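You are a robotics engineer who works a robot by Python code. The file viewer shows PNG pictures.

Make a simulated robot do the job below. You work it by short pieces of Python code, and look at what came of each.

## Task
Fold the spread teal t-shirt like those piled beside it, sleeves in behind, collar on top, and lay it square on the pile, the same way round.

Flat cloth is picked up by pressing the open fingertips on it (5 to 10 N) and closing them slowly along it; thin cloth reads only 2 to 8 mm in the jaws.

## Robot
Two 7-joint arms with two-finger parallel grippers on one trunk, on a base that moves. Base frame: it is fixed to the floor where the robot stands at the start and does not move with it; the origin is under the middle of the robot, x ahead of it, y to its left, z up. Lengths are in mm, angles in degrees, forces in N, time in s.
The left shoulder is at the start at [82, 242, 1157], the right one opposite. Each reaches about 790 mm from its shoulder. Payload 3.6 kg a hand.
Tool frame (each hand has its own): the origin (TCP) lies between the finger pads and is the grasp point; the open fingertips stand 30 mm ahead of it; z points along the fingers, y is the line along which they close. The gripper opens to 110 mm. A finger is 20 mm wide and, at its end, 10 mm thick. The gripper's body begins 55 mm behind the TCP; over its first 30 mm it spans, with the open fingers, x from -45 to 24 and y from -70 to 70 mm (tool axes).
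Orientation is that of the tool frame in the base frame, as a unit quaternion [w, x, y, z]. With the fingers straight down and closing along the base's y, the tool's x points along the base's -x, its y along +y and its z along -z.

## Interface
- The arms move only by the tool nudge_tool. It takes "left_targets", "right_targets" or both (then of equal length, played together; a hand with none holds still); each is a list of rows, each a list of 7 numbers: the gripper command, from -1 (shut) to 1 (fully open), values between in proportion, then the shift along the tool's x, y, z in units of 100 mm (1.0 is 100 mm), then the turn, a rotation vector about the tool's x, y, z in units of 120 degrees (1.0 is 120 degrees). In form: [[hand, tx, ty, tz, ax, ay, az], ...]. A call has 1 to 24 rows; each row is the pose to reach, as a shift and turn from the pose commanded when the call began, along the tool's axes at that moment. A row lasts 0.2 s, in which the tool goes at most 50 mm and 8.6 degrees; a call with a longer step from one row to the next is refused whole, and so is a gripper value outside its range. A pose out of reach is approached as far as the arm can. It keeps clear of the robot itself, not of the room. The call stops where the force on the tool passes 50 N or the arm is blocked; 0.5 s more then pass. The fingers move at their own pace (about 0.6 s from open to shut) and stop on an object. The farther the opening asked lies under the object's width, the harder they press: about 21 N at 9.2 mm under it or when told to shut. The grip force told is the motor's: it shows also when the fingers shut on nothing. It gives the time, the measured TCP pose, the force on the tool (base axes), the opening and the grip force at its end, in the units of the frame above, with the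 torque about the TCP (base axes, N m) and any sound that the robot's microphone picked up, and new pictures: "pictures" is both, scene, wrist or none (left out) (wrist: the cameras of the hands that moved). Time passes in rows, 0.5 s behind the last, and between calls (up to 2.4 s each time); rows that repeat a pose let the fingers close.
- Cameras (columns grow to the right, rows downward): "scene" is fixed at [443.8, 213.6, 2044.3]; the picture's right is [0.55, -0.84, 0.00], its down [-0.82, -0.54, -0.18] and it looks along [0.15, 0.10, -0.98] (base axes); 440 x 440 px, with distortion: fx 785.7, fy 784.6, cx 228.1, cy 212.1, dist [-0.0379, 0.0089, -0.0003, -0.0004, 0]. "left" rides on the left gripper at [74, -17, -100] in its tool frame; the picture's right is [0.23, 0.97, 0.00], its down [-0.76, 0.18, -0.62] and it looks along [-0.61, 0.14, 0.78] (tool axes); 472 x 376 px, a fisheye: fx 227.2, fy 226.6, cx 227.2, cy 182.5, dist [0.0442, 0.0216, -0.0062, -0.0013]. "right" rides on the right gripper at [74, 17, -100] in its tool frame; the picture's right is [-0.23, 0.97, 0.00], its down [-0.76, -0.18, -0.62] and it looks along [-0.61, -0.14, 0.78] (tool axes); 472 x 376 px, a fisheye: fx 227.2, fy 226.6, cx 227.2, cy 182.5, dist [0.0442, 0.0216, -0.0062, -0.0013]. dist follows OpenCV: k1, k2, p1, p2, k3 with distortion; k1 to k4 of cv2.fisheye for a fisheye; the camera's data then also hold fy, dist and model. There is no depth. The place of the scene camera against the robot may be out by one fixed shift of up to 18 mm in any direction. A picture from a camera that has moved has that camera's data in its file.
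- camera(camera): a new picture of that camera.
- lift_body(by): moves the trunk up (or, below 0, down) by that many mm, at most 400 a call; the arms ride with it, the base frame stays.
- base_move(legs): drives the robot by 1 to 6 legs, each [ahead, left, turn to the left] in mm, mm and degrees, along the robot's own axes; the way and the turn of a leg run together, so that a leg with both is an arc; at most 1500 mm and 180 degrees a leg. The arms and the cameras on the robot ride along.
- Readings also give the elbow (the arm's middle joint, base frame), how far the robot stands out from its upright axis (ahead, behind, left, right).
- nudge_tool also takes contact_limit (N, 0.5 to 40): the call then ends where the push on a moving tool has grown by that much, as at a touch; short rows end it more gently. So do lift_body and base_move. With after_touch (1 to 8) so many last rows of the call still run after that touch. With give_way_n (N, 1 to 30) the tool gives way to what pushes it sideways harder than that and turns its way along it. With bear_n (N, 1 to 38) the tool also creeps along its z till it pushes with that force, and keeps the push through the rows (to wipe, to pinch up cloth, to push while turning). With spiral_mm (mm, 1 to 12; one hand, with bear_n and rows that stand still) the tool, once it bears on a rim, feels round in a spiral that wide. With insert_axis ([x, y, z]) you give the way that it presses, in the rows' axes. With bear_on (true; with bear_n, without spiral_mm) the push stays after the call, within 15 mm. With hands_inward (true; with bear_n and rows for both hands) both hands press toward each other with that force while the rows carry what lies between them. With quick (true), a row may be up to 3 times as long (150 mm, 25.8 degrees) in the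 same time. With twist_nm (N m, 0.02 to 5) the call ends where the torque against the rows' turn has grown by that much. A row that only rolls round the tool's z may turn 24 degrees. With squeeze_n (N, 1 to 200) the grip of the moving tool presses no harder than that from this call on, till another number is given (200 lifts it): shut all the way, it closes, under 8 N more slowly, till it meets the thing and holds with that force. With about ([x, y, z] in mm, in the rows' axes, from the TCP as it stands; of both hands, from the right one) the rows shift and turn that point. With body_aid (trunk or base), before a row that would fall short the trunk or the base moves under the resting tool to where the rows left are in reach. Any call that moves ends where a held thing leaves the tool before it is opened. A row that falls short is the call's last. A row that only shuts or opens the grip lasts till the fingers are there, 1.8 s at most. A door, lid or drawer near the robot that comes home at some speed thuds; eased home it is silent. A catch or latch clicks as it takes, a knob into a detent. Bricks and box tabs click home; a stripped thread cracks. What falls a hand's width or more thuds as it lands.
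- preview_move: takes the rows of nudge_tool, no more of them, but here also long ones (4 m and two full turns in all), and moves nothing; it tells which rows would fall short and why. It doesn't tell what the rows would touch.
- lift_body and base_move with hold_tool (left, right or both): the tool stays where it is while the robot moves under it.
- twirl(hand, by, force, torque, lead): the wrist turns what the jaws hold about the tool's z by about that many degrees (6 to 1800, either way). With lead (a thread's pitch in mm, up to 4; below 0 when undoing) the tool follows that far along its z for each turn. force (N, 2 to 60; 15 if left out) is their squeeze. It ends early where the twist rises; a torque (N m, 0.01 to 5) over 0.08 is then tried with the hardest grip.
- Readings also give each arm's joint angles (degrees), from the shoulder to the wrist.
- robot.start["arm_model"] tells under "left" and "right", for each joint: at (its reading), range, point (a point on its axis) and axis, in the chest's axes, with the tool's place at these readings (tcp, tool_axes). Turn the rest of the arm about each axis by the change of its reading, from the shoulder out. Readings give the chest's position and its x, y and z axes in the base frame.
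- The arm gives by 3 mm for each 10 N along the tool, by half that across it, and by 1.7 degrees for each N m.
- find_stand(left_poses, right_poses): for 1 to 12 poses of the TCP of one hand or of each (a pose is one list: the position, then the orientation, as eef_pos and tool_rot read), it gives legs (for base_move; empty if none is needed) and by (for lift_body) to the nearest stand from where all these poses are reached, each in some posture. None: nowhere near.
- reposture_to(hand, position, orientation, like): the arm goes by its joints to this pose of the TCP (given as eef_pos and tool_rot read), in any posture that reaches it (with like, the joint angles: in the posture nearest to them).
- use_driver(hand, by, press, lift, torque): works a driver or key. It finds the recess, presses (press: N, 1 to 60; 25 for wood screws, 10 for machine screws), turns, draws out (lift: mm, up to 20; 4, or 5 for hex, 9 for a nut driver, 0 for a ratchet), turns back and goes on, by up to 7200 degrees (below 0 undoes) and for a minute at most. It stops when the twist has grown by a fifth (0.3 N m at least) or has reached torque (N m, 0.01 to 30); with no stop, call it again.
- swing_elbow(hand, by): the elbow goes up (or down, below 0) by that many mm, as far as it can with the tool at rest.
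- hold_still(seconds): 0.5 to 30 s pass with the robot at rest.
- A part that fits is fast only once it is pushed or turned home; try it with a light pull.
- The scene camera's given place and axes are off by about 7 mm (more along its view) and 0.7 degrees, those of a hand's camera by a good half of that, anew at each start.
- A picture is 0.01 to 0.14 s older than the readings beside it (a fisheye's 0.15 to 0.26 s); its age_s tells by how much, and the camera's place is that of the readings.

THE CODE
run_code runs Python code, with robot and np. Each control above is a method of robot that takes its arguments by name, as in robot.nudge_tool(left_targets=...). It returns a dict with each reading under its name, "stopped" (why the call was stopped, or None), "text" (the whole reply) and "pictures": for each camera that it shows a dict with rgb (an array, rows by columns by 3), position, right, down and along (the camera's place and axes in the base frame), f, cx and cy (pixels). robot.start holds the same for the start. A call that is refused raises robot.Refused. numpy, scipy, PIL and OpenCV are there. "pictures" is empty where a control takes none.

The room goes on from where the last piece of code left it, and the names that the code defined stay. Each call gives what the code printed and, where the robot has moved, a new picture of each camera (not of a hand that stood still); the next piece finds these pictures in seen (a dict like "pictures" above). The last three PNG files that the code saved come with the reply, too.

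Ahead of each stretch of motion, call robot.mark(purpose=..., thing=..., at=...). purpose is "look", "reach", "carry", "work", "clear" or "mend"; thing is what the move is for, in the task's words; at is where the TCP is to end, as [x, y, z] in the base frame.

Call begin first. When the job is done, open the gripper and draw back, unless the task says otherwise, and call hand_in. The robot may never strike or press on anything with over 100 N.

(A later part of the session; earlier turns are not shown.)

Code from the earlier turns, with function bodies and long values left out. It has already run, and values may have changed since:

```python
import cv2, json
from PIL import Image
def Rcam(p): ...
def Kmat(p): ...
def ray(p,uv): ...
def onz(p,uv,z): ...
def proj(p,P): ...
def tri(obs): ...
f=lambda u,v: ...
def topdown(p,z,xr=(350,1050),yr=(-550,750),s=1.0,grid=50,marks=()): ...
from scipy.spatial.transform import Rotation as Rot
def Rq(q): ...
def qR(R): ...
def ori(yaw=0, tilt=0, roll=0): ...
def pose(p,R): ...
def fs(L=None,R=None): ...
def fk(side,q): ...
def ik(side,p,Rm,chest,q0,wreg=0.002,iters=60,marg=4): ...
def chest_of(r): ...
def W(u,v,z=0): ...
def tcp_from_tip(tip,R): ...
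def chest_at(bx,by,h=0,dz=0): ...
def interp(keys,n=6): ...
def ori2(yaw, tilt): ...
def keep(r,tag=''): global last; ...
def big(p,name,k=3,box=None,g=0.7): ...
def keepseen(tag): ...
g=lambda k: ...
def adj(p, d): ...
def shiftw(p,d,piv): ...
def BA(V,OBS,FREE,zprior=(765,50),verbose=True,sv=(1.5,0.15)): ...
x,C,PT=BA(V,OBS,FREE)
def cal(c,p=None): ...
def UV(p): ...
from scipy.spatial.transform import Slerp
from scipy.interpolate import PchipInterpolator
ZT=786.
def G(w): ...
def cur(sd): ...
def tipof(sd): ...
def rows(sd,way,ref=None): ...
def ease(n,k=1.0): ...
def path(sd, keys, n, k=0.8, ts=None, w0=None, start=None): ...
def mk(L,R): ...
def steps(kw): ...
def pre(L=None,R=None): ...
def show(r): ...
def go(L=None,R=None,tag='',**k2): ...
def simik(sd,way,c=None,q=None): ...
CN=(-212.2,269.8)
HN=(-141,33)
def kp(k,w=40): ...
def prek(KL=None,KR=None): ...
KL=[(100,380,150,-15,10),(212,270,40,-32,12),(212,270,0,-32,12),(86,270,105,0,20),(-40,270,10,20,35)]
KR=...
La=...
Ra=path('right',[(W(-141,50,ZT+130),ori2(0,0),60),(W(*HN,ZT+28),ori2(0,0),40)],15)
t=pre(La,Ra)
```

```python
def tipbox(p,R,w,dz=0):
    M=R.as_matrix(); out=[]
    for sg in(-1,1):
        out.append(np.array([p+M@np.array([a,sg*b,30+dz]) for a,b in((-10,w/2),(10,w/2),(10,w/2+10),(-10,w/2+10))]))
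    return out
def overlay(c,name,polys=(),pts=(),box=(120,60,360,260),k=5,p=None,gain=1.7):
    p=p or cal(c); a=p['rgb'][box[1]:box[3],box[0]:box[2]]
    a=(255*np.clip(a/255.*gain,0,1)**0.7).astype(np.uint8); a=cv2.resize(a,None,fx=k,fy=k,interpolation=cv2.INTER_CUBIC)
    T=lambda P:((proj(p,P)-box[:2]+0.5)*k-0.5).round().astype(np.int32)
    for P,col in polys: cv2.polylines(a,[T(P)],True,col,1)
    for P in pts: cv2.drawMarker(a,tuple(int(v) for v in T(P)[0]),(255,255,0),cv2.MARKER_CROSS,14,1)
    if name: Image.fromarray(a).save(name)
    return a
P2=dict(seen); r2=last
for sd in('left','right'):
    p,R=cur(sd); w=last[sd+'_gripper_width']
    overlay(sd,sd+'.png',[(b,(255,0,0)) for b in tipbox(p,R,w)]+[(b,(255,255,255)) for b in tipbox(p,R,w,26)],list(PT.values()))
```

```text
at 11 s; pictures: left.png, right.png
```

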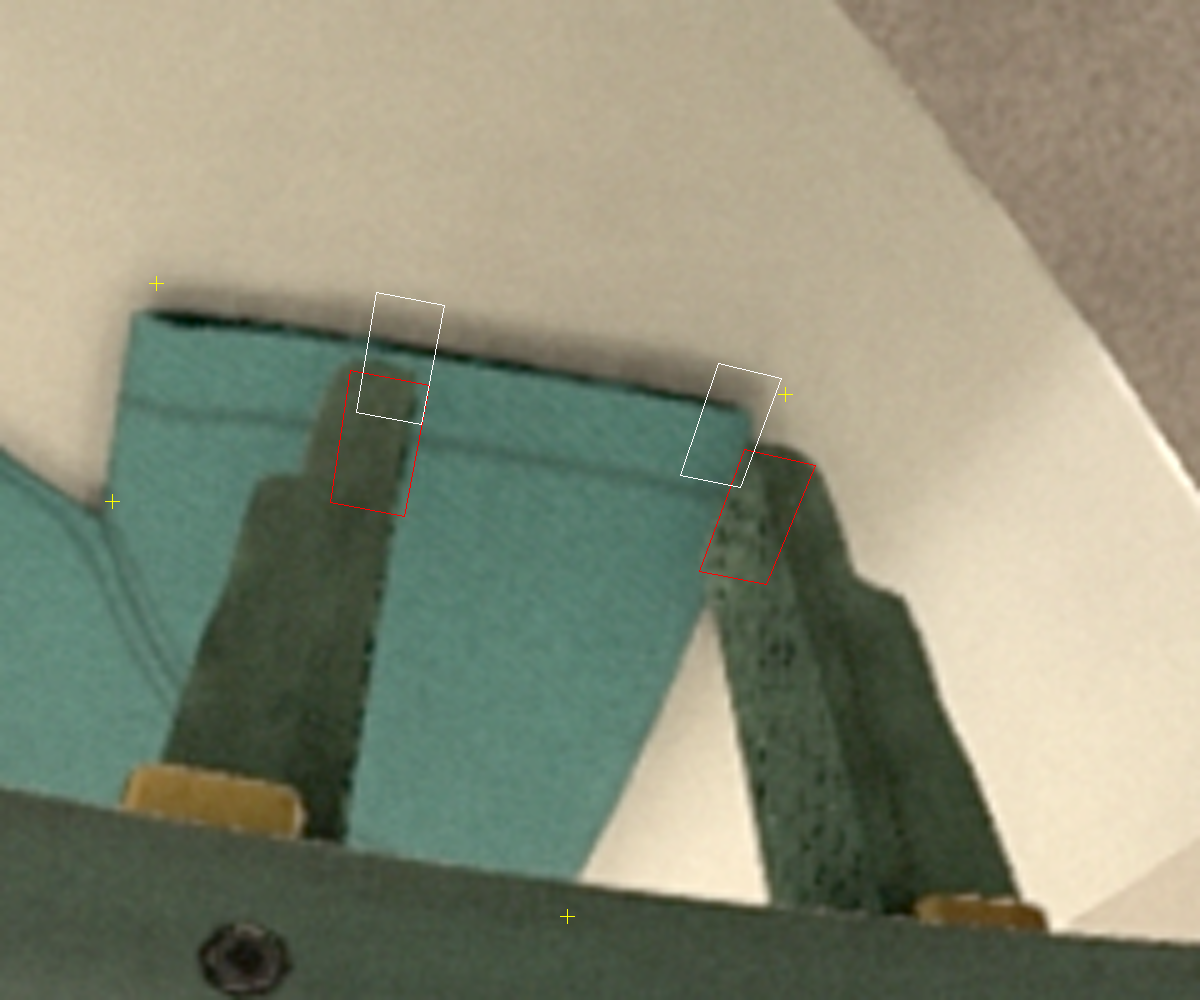

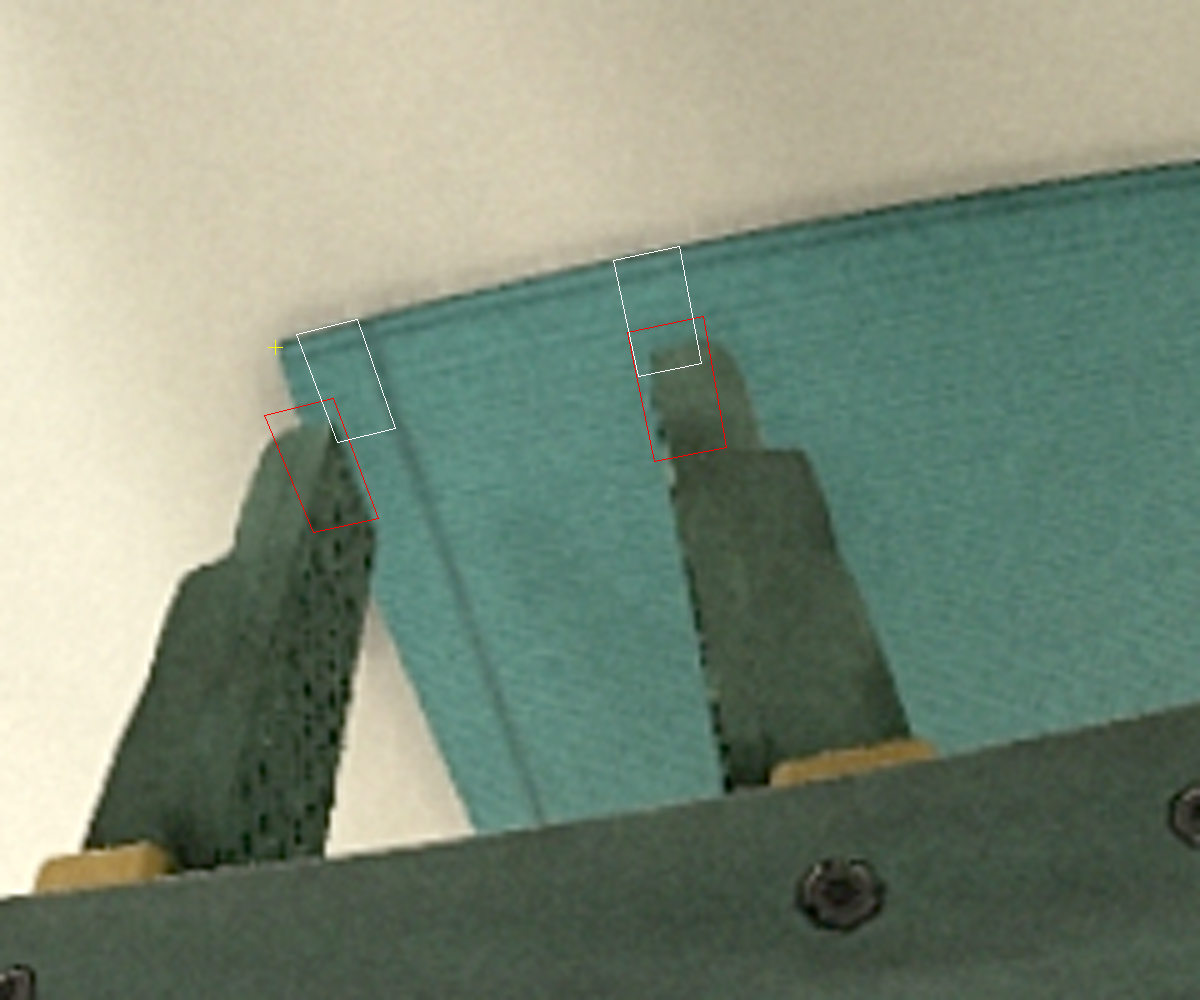

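```python
CN=(-212.2+4*0.846+4*0.533,269.8+4*0.533-4*0.846); HN=(-143,33)
La=path('left',[(W(*CN,ZT+17),ori2(31,-3),41)],3); Ra=path('right',[(W(*HN,ZT+17),ori2(0,0),40)],3)
La+=La[-1:]*6; Ra+=Ra[-1:]*6
robot.mark(purpose='reach',thing='near sleeve and near hem corner of the t-shirt',at=W(*CN,ZT+32).round().tolist())
r=go(La,Ra,tag='pressN',bear_n=7,pictures='wrist'); print(r['text'])
```

```text
t 13.1 stopped None
left tip [487.3 428.5 784.2] uv [-208.   268.5] F [-0.6, 0.8, 4.6] w 41.0 gf 0.1 q [49.4, 44.3, -73.2, 136.2, 97.0, -123.8, 161.4] el [441.1, 711.8, 973.8]
right tip [566.4 197.1 783.2] uv [-143.8   32.6] F [0.0, 0.1, 0.1] w 39.8 gf 0.1 q [102.0, 19.8, -122.9, 117.1, -124.0, 71.4, -102.9] el [584.1, -51.0, 1151.1]
["left joints allow a turn about the tool's z of: [340.0, -10.0]", "right joints allow a turn about the tool's z of: [310.0, -80.0]", 'chest position: [261.5, 272.7, 1159.2]']
t: 13.1
left_eef_pos: [488.9, 428.8, 814.2]
left_tool_rot: [-0.027, -0.299, 0.954, 0.003]
left_wrist_force: [-0.6, 0.8, 4.6]
left_mean force: [0.05, -0.01, 0.45]
left_moment: [-0.05, -0.07, 0.0]
left_gripper_width: 41.0
left_finger_force: 0.1
left_joint angles: [49.4, 44.3, -73.2, 136.2, 97.0, -123.8, 161.4]
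left_elbow: [441.1, 711.8, 973.8]
right_eef_pos: [566.4, 197.2, 813.2]
right_tool_rot: [0.0, -0.032, 0.999, -0.001]
right_wrist_force: [0.0, 0.1, 0.1]
right_mean force: [0.12, 0.04, -0.21]
right_moment: [-0.01, -0.02, -0.01]
right_gripper_width: 39.8
right_finger_force: 0.1
right_joint angles: [102.0, 19.8, -122.9, 117.1, -124.0, 71.4, -102.9]
right_elbow: [584.1, -51.0, 1151.1]
left joints allow a turn about the tool's z of: [340.0, -10.0]
right joints allow a turn about the tool's z of: [310.0, -80.0]
trunk travel left (down, up): [-273.0, 490.0]
robot x, y, heading: [198.1, 270.1, 0.2]
stands out: [450.0, 330.0, 510.0, 390.0]
chest position: [261.5, 272.7, 1159.2]
chest axes: [[0.9848, 0.0018, -0.1736], [-0.0019, 1.0, 0.0], [0.1736, 0.0004, 0.9848]]
at 13 s; pictures: scene, right, left
```

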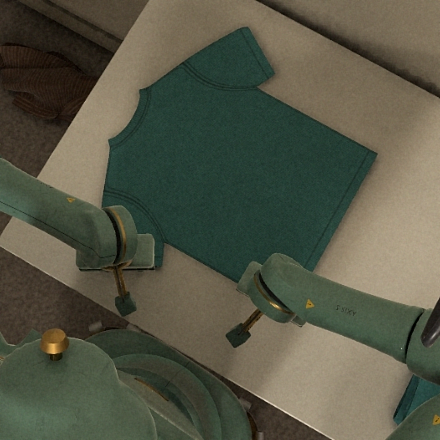

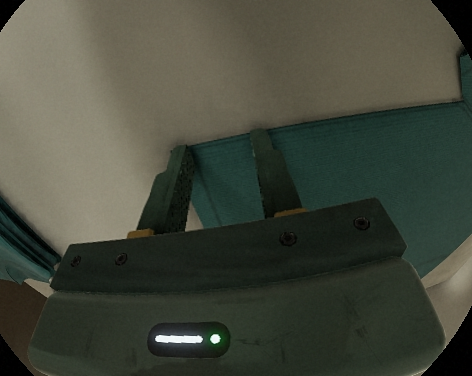

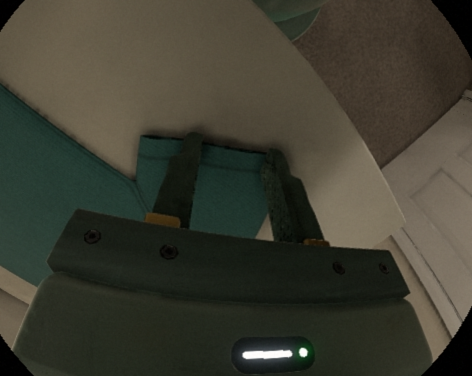

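```python
def snap(c): 
    p=robot.camera(camera=c)['pictures'][c]; return p
def handview(sd,name=None,p=None,pts=(),box=(120,60,360,260),k=5,dz=None):
    pp,R=cur(sd); w=last[sd+'_gripper_width']
    pol=[] if dz is None else [(b,(255,255,255)) for b in tipbox(pp,R,w,dz)]
    return overlay(sd,name,pol,pts,box=box,k=k,p=cal(sd,p) if p else None)
P3={c:snap(c) for c in('left','right')}; r3=last
a=[handview(c,p=P3[c],pts=list(PT.values()),box=(120,90,340,230),k=6) for c in('left','right')]
Image.fromarray(a[0]).save('left.png'); Image.fromarray(a[1]).save('right.png')
```

```text
at 13 s; pictures: left.png, right.png
```

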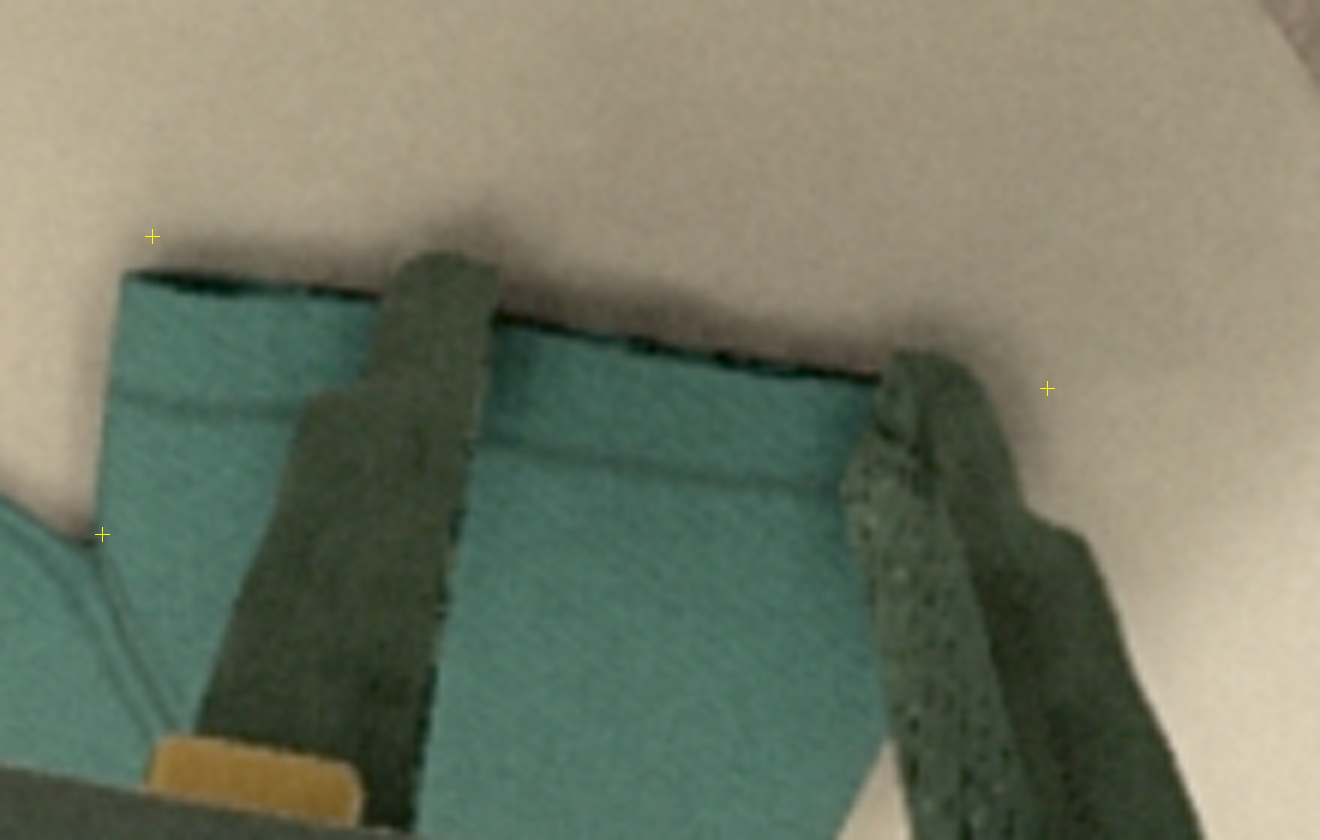

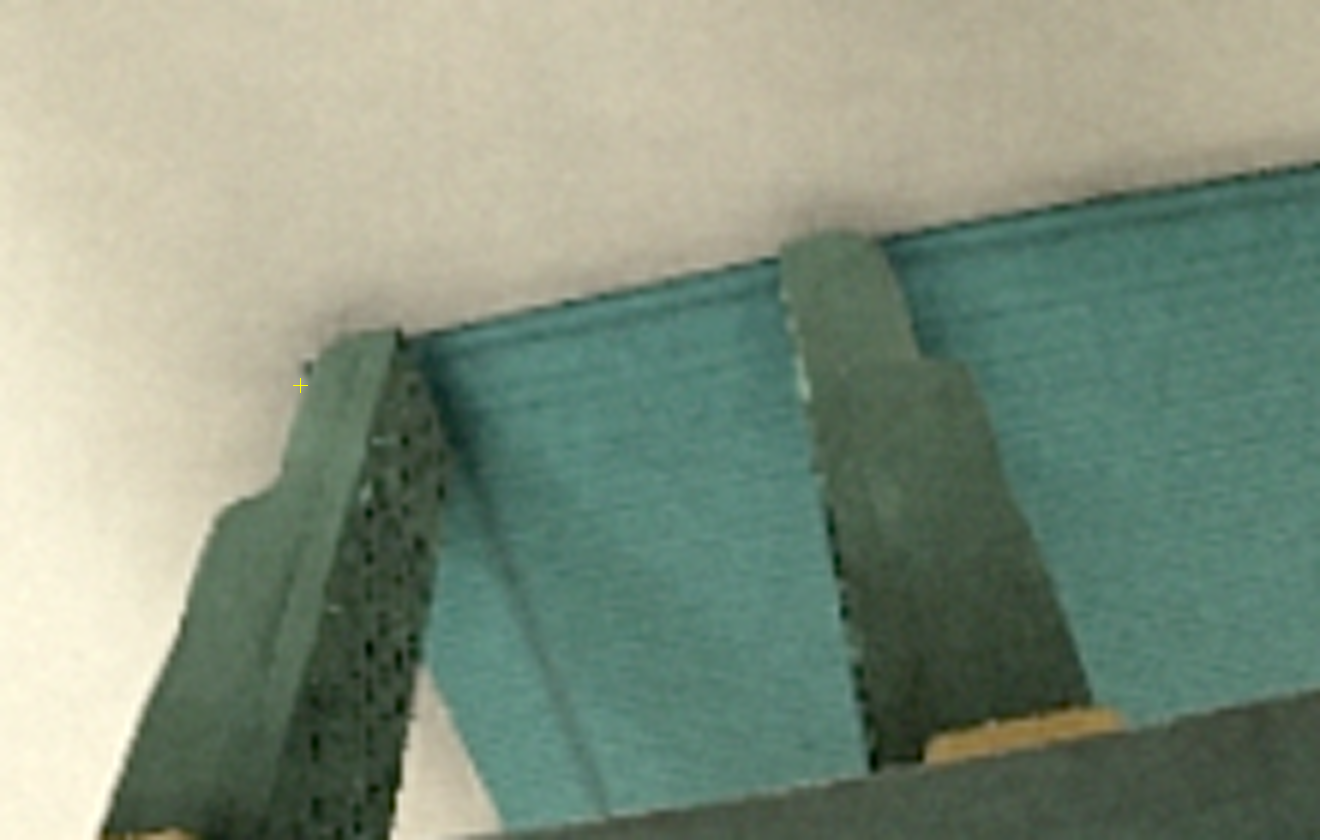

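```python
def pinch(sides,nhold=5,ncl=8,shift={},bear=7,tag='pinch',**k2):
    way={}
    for sd in sides:
        p,R=cur(sd); w=last[sd+'_gripper_width']; d=np.array(shift.get(sd,[0,0,0]),float)
        way[sd]=[(p,R,w)]*nhold+[(p+d*(i+1)/ncl,R,w*(1-(i+1)/ncl)) for i in range(ncl)]+[(p+d,R,0)]*2
    return go(way.get('left'),way.get('right'),tag=tag,bear_n=bear,pictures='wrist',**k2)
def dW(du,dv,dz=0): return W(du,dv,dz)-W(0,0,0)
robot.mark(purpose='reach',thing='near sleeve and near hem corner of the t-shirt',at=cur('left')[0].round().tolist())
r=pinch(['left','right'],shift={'right':dW(0,8)})
P4={c:snap(c) for c in('left','right')}
for c in P4: handview(c,c+'.png',p=P4[c],box=(100,60,360,240),k=5)
```

```text
t 16.2 stopped None
left tip [487.3 428.3 783.9] uv [-208.   268.3] F [0.7, -0.8, 6.4] w 7.0 gf 1.9 q [49.3, 44.4, -73.2, 136.4, 96.5, -123.5, 161.2] el [440.1, 713.0, 974.0]
right tip [566.2 205.4 781.2] uv [-143.5   40.9] F [-0.1, -1.5, 6.4] w 5.5 gf 3.5 q [101.5, 18.2, -122.5, 116.2, -124.4, 71.7, -101.9] el [585.9, -42.9, 1148.0]
["left joints allow a turn about the tool's z of: [340.0, -10.0]", "right joints allow a turn about the tool's z of: [310.0, -80.0]", 'chest position: [261.0, 272.3, 1159.1]']
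at 16 s; pictures: scene, right, left, left.png, right.png
```

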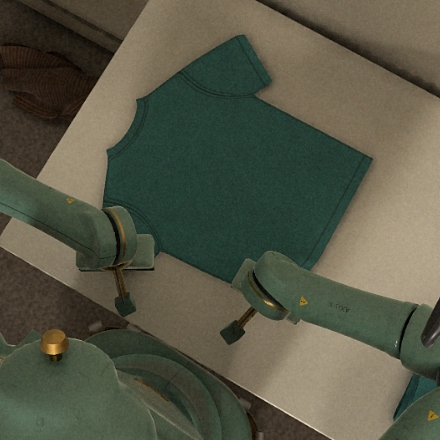

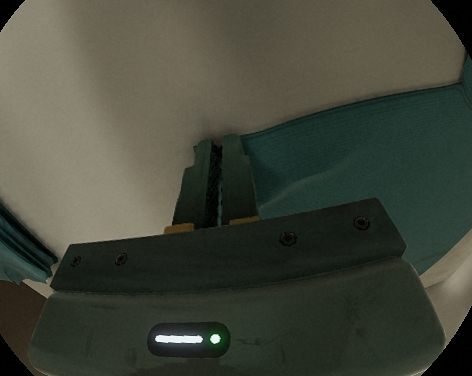

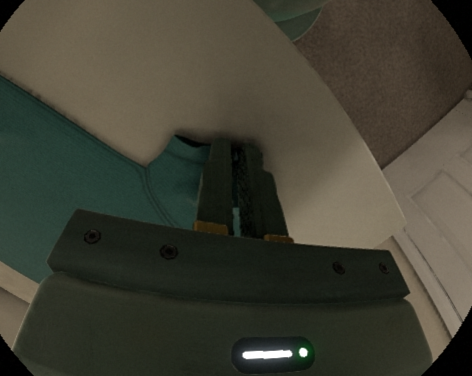

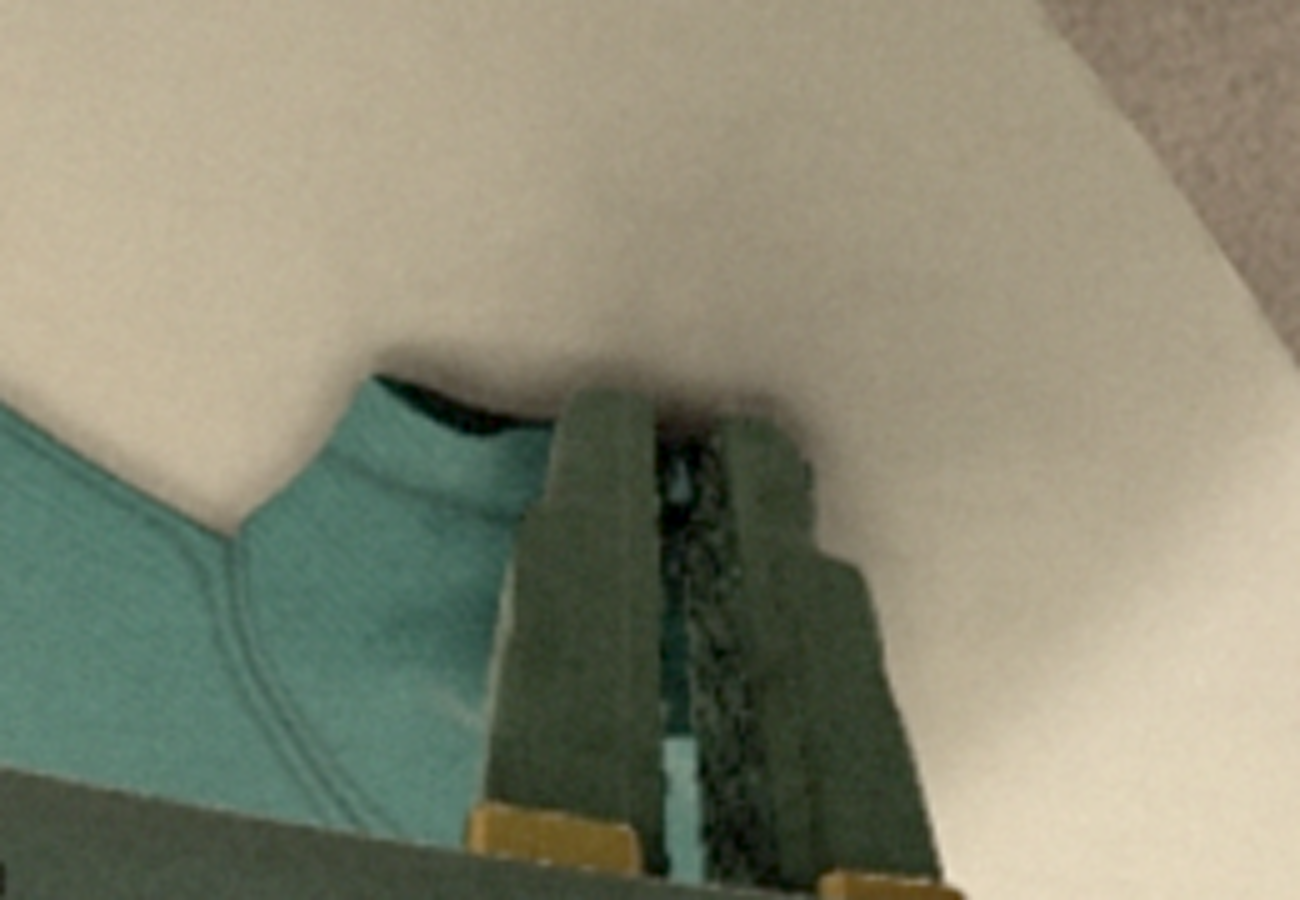

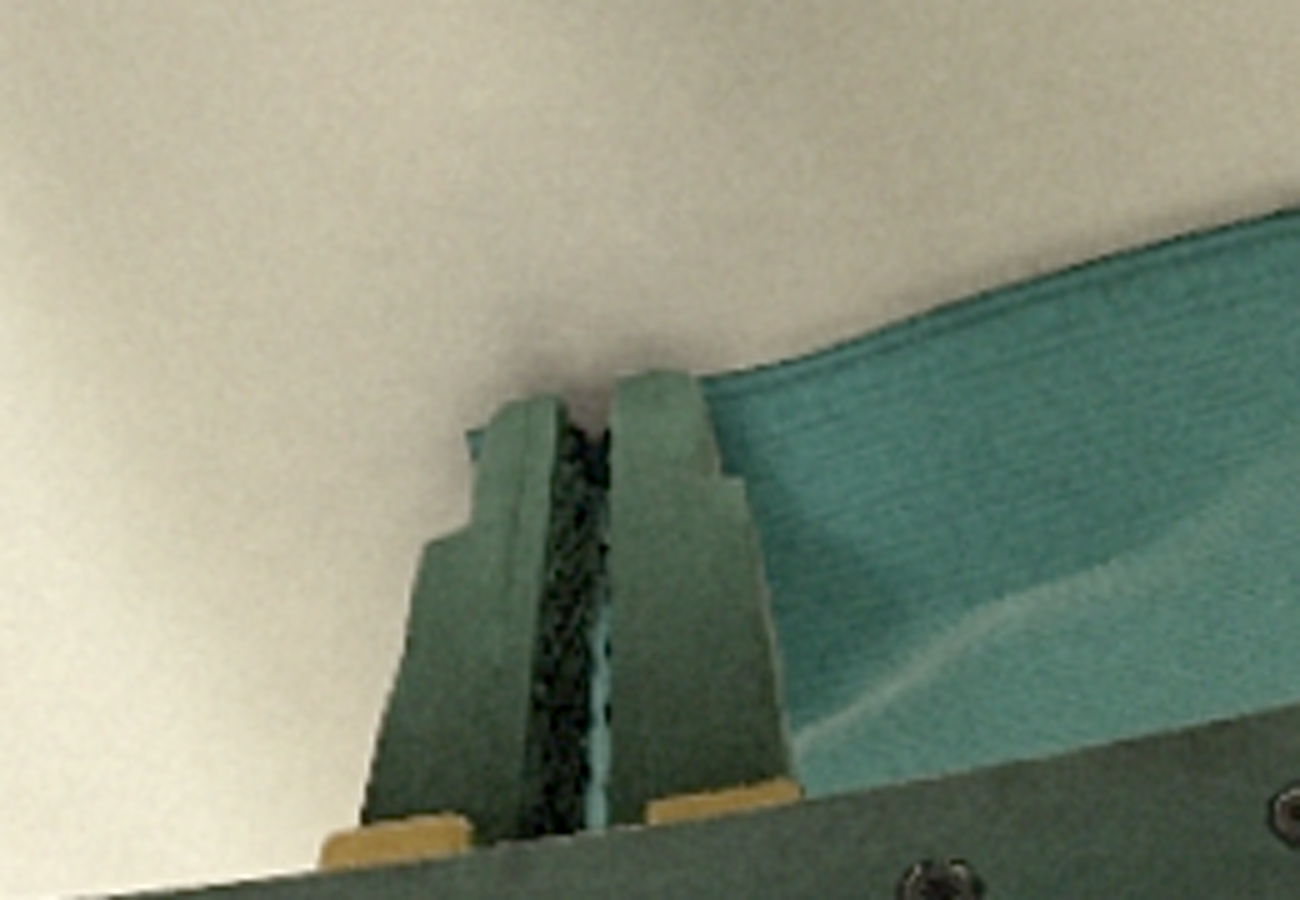

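```python
def sview(name='td.png',z=None,xr=(420,980),yr=(80,640),s_=2.0,marks=(),p=None,grid=20):
    p=p or snap('scene'); a=topdown(cal('scene',p),z or ZT+2,xr=xr,yr=yr,s=s_,grid=grid,marks=marks); Image.fromarray(a).save(name); return p
Sp=sview(marks=list(PT.values()))
r_=robot.camera(camera='left'); print(r_['text'])
```

```text
taken
at 16 s; pictures: td.png
```

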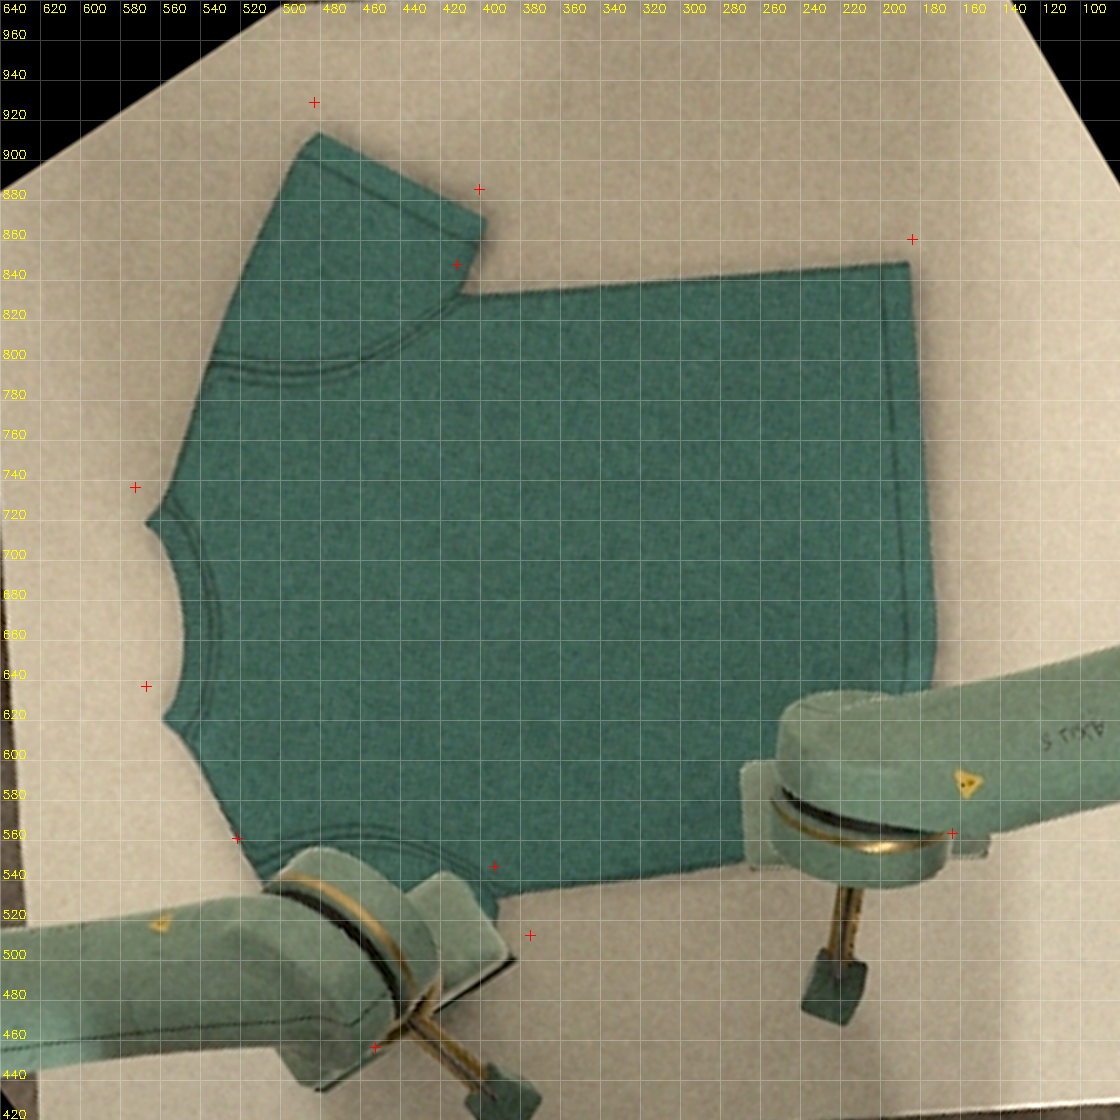

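```python
La=path('left',[(W(-185,268,ZT+48),ori2(24,-10),0),(W(-140,268,ZT+80),ori2(12,-15),0),(W(-92,268,ZT+90),ori2(0,-19),0)],9,k=0.5,w0=0)
Ra=path('right',[(W(-135,41,ZT+18),ori2(0,-5),0),(W(-115,41,ZT+34),ori2(0,-10),0),(W(-92,41,ZT+39),ori2(0,-14),0)],9,k=0.5,w0=0)
t=pre(La,Ra)
if t.startswith('every'):
    robot.mark(purpose='work',thing='fold the near side and sleeve of the t-shirt in',at=La[-1][0].round().tolist())
    r=go(La,Ra,tag='foldN1',pictures='none')
    for c in('left','right'): handview(c,c+'.png',p=snap(c),box=(40,20,440,260),k=3)
    Sp=sview(marks=list(PT.values()))
```

```text
left_targets 9 max step 24.8 5.4
right_targets 9 max step 11.8 2.0
every row is in reach
t 18.4 stopped None
left tip [603.1 435.3 872.6] uv [-91.9 267.9] F [0.0, 0.2, 0.0] w 3.9 gf 20.9 q [71.6, 36.8, -67.3, 105.9, 139.6, -137.1, 122.5] el [519.1, 680.0, 1039.9]
right tip [618.1 208.9 822.4] uv [-91.5  41. ] F [-0.3, 0.3, -0.2] w 5.1 gf 3.2 q [103.6, 17.0, -117.0, 95.5, -97.2, 80.9, -135.5] el [586.9, -35.1, 1163.1]
["left joints allow a turn about the tool's z of: [310.0, -100.0]", "right joints allow a turn about the tool's z of: [340.0, -30.0]", 'chest position: [261.7, 272.6, 1159.7]']
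at 19 s; pictures: scene, right, left, left.png, right.png, td.png
```

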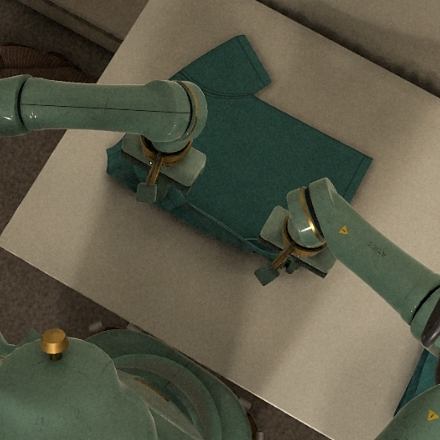

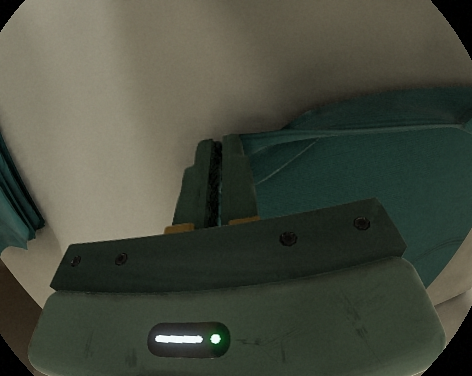

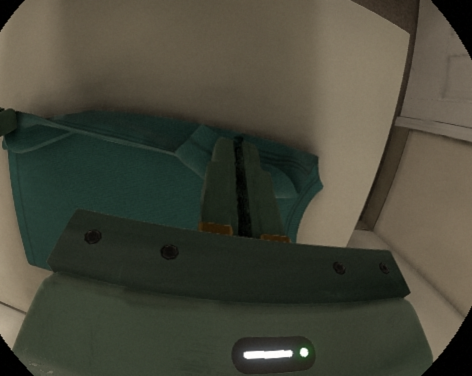

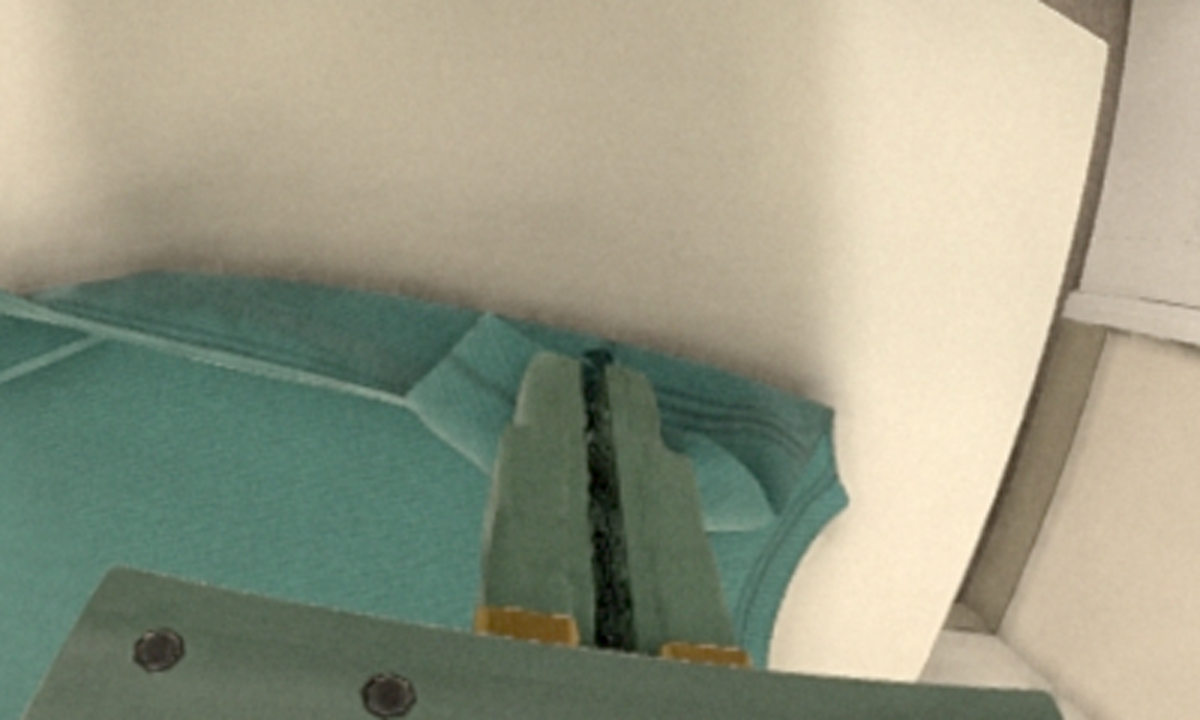

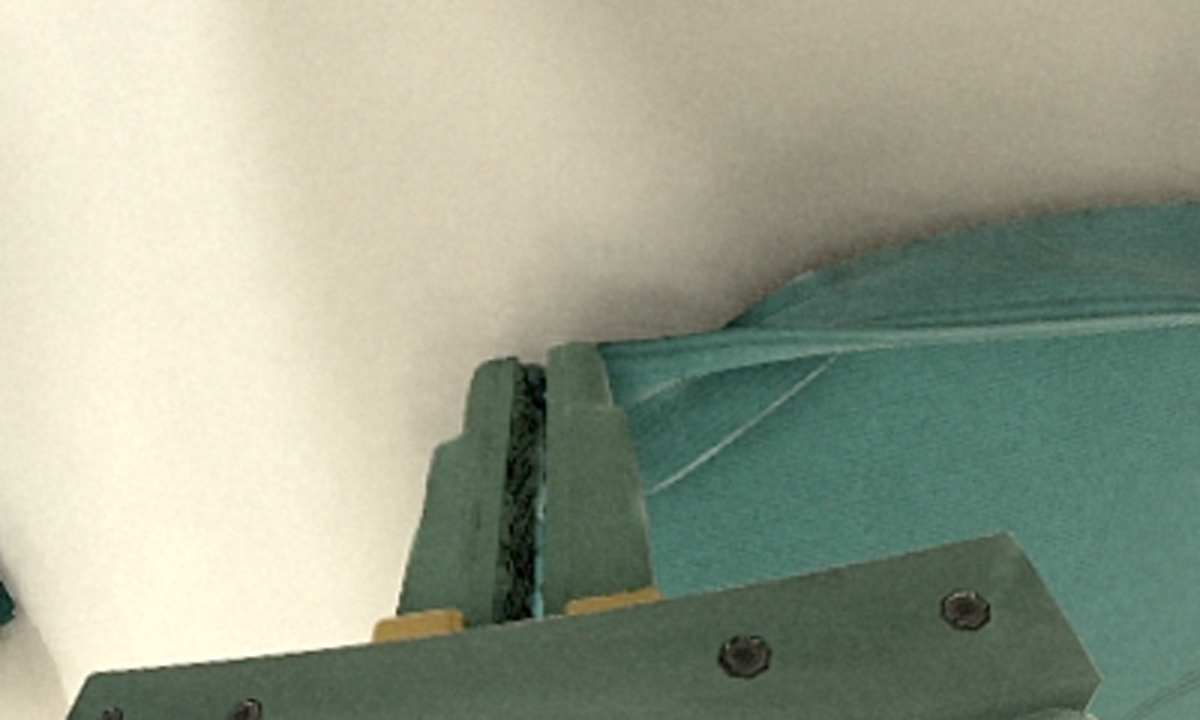

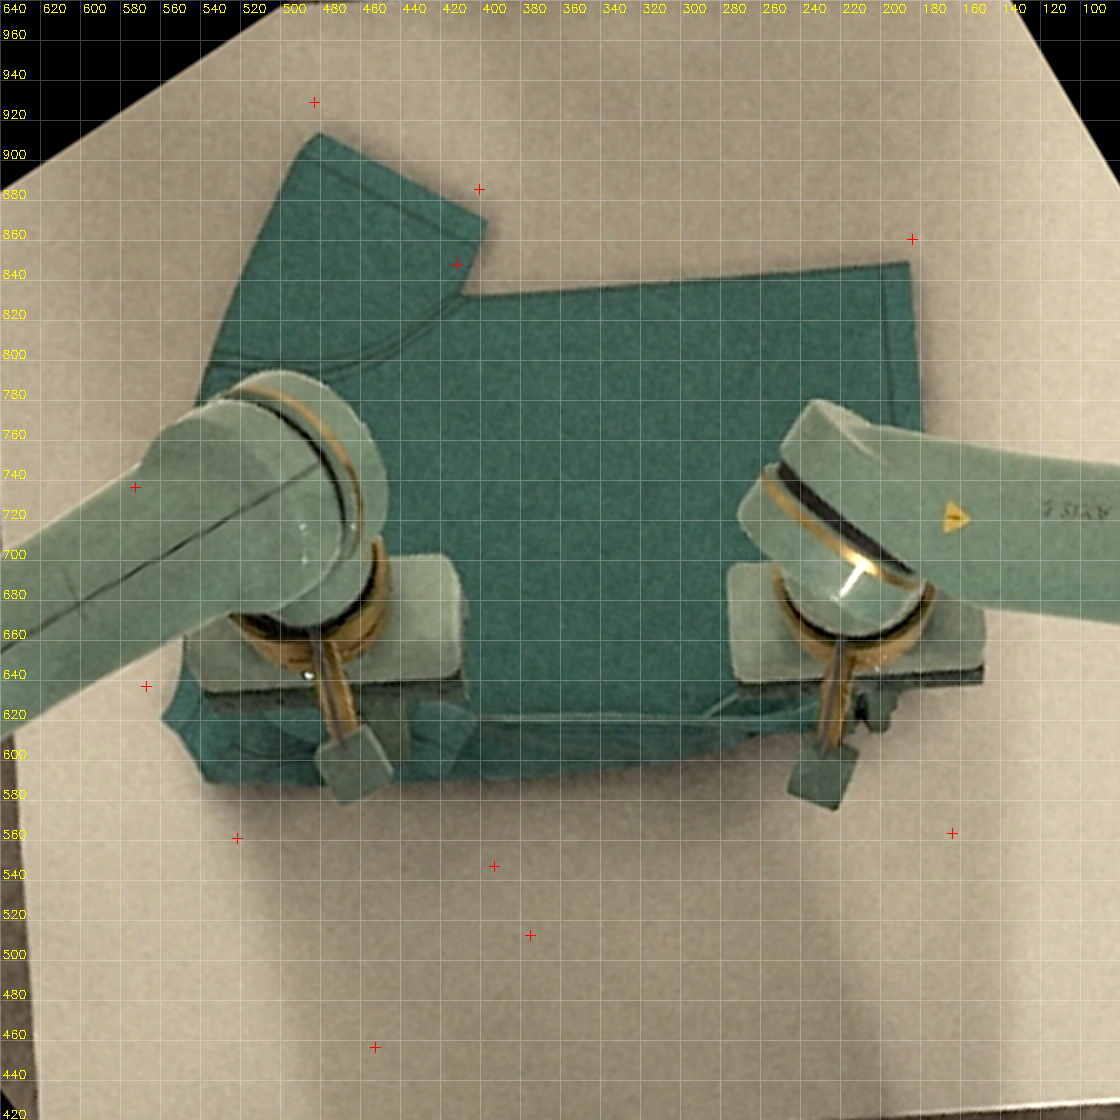

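```python
La=path('left',[(W(-42,268,ZT+76),ori2(-10,-23),0),(W(-5,268,ZT+42),ori2(-18,-26),0),(W(10,268,ZT+16),ori2(-22,-28),0)],9,k=0.5,w0=0)
Ra=path('right',[(W(-72,40,ZT+34),ori2(0,-18),0),(W(-57,39,ZT+22),ori2(0,-22),0),(W(-50,38,ZT+12),ori2(0,-25),0)],9,k=0.5,w0=0)
t=pre(La,Ra)
if t.startswith('every'):
    robot.mark(purpose='work',thing='fold the near side and sleeve of the t-shirt in',at=La[-1][0].round().tolist())
    r=go(La,Ra,tag='foldN2',pictures='none')
    for c in('left','right'): handview(c,c+'.png',p=snap(c),box=(40,20,440,260),k=3)
    Sp=sview(marks=[W(-95,0),W(-98,133),W(-99.5,270),W(-101,373)])
```

```text
left_targets 9 max step 19.5 3.6
right_targets 9 max step 8.1 1.5
every row is in reach
t 21.2 stopped None
left tip [705.  442.3 801.5] uv [ 10.2 268.3] F [-0.2, 0.1, 0.3] w 3.9 gf 21.1 q [71.9, 18.1, -65.3, 57.0, 131.9, -141.1, 72.8] el [554.9, 587.0, 1023.9]
right tip [659.9 209.  797.3] uv [-49.8  38.4] F [-0.6, 0.4, 0.2] w 5.1 gf 3.2 q [97.3, 8.3, -118.8, 68.1, -88.2, 93.1, -160.7] el [592.0, 12.1, 1127.9]
["left joints allow a turn about the tool's z of: [260.0, -130.0]", "right joints allow a turn about the tool's z of: [330.0, -10.0]", 'chest position: [261.5, 272.7, 1160.0]']
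at 21 s; pictures: scene, right, left, left.png, right.png, td.png
```

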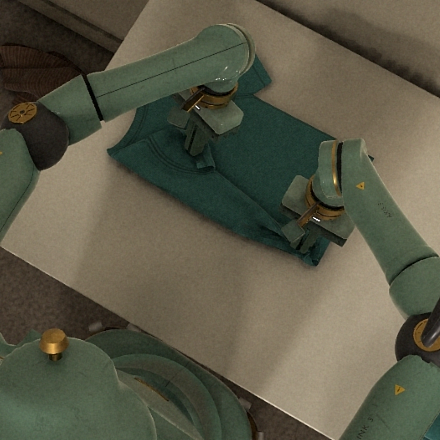

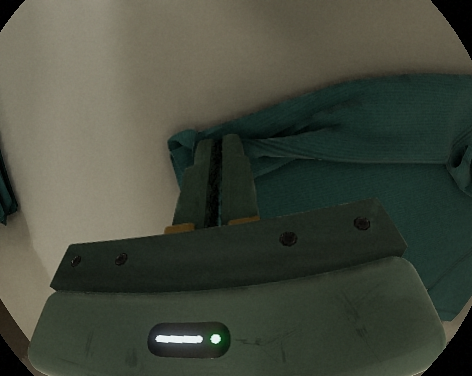

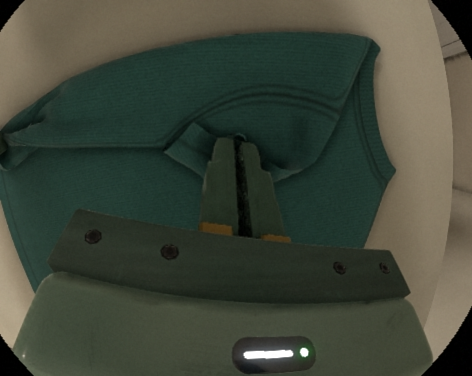

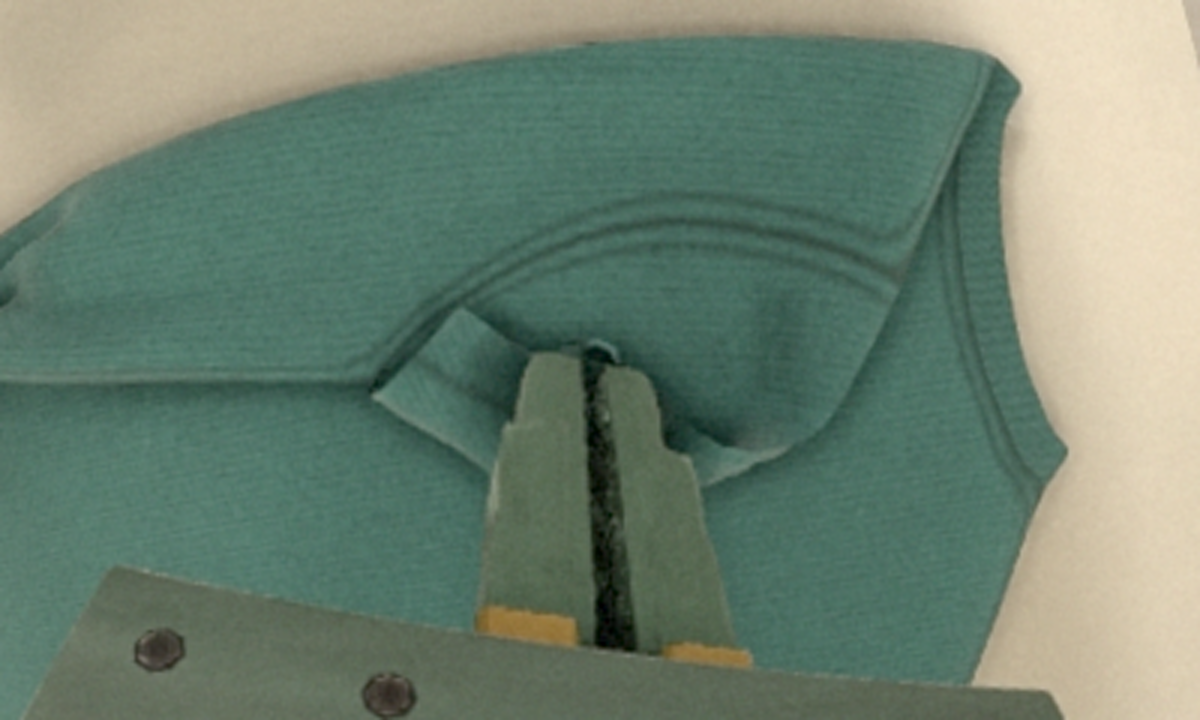

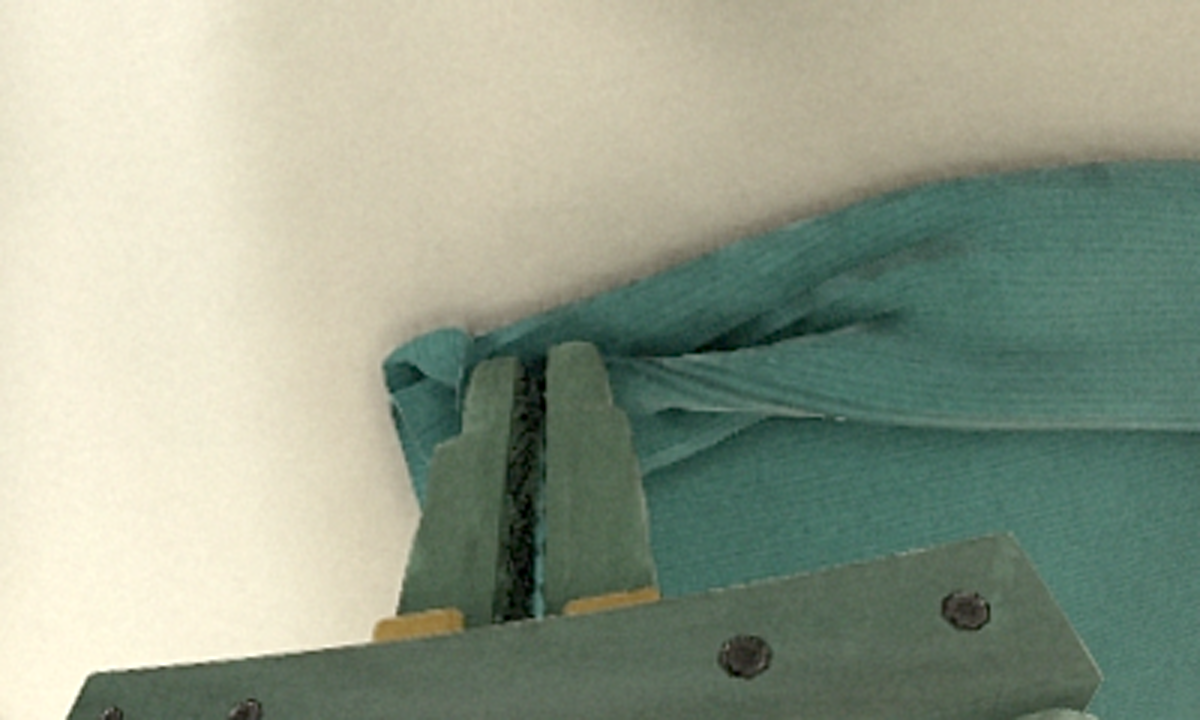

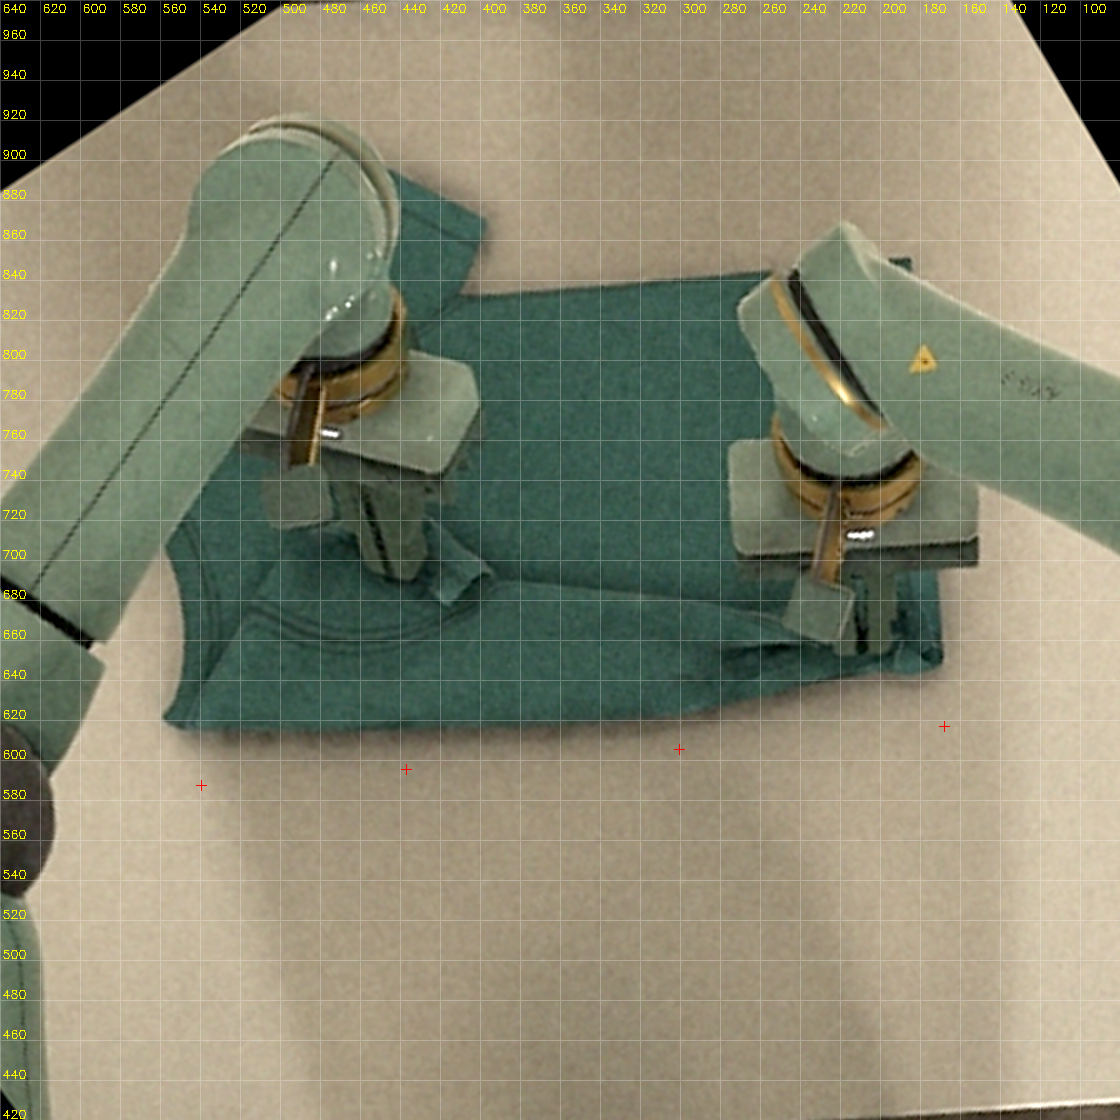

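```python
La=path('left',[(W(-38,268,ZT+62),ori2(-16,-28),0),(W(-88,268,ZT+86),ori2(-10,-28),0),(W(-64,266,ZT+54),ori2(-14,-31),0),(W(-36,265,ZT+13),ori2(-18,-34),0)],16,k=0.6,w0=0,ts=[0,.25,.5,.73,1])
Ra=path('right',[(W(-76,39,ZT+33),ori2(0,-25),0),(W(-104,39,ZT+38),ori2(0,-25),0),(W(-96,38,ZT+24),ori2(0,-25),0),(W(-89,37,ZT+11),ori2(0,-25),0)],16,k=0.6,w0=0,ts=[0,.25,.5,.73,1])
t=pre(La,Ra)
if t.startswith('every'):
    robot.mark(purpose='mend',thing='near fold of the t-shirt',at=La[-1][0].round().tolist())
    r=go(La,Ra,tag='foldN3',pictures='none')
    for c in('left','right'): handview(c,c+'.png',p=snap(c),box=(40,20,440,260),k=3)
    Sp=sview(marks=[W(-95,0),W(-98,133),W(-99.5,270),W(-101,373)])
```

```text
left_targets 16 max step 21.8 2.0
right_targets 16 max step 11.3 0.1
every row is in reach
t 24.8 stopped None
left tip [658.8 436.9 799.8] uv [-36.3 265.9] F [-0.5, -0.6, 1.1] w 3.9 gf 21.1 q [71.1, 22.4, -71.5, 65.7, 142.2, -140.9, 83.7] el [545.9, 608.0, 1021.0]
right tip [620.  205.2 797.4] uv [-89.8  37.2] F [-0.7, 0.5, 0.1] w 5.1 gf 3.3 q [98.0, 12.8, -118.2, 80.7, -89.8, 88.8, -150.6] el [590.1, -11.8, 1133.1]
["left joints allow a turn about the tool's z of: [270.0, -120.0]", "right joints allow a turn about the tool's z of: [320.0, -20.0]", 'chest position: [261.4, 272.6, 1160.1]']
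at 25 s; pictures: scene, right, left, left.png, right.png, td.png
```

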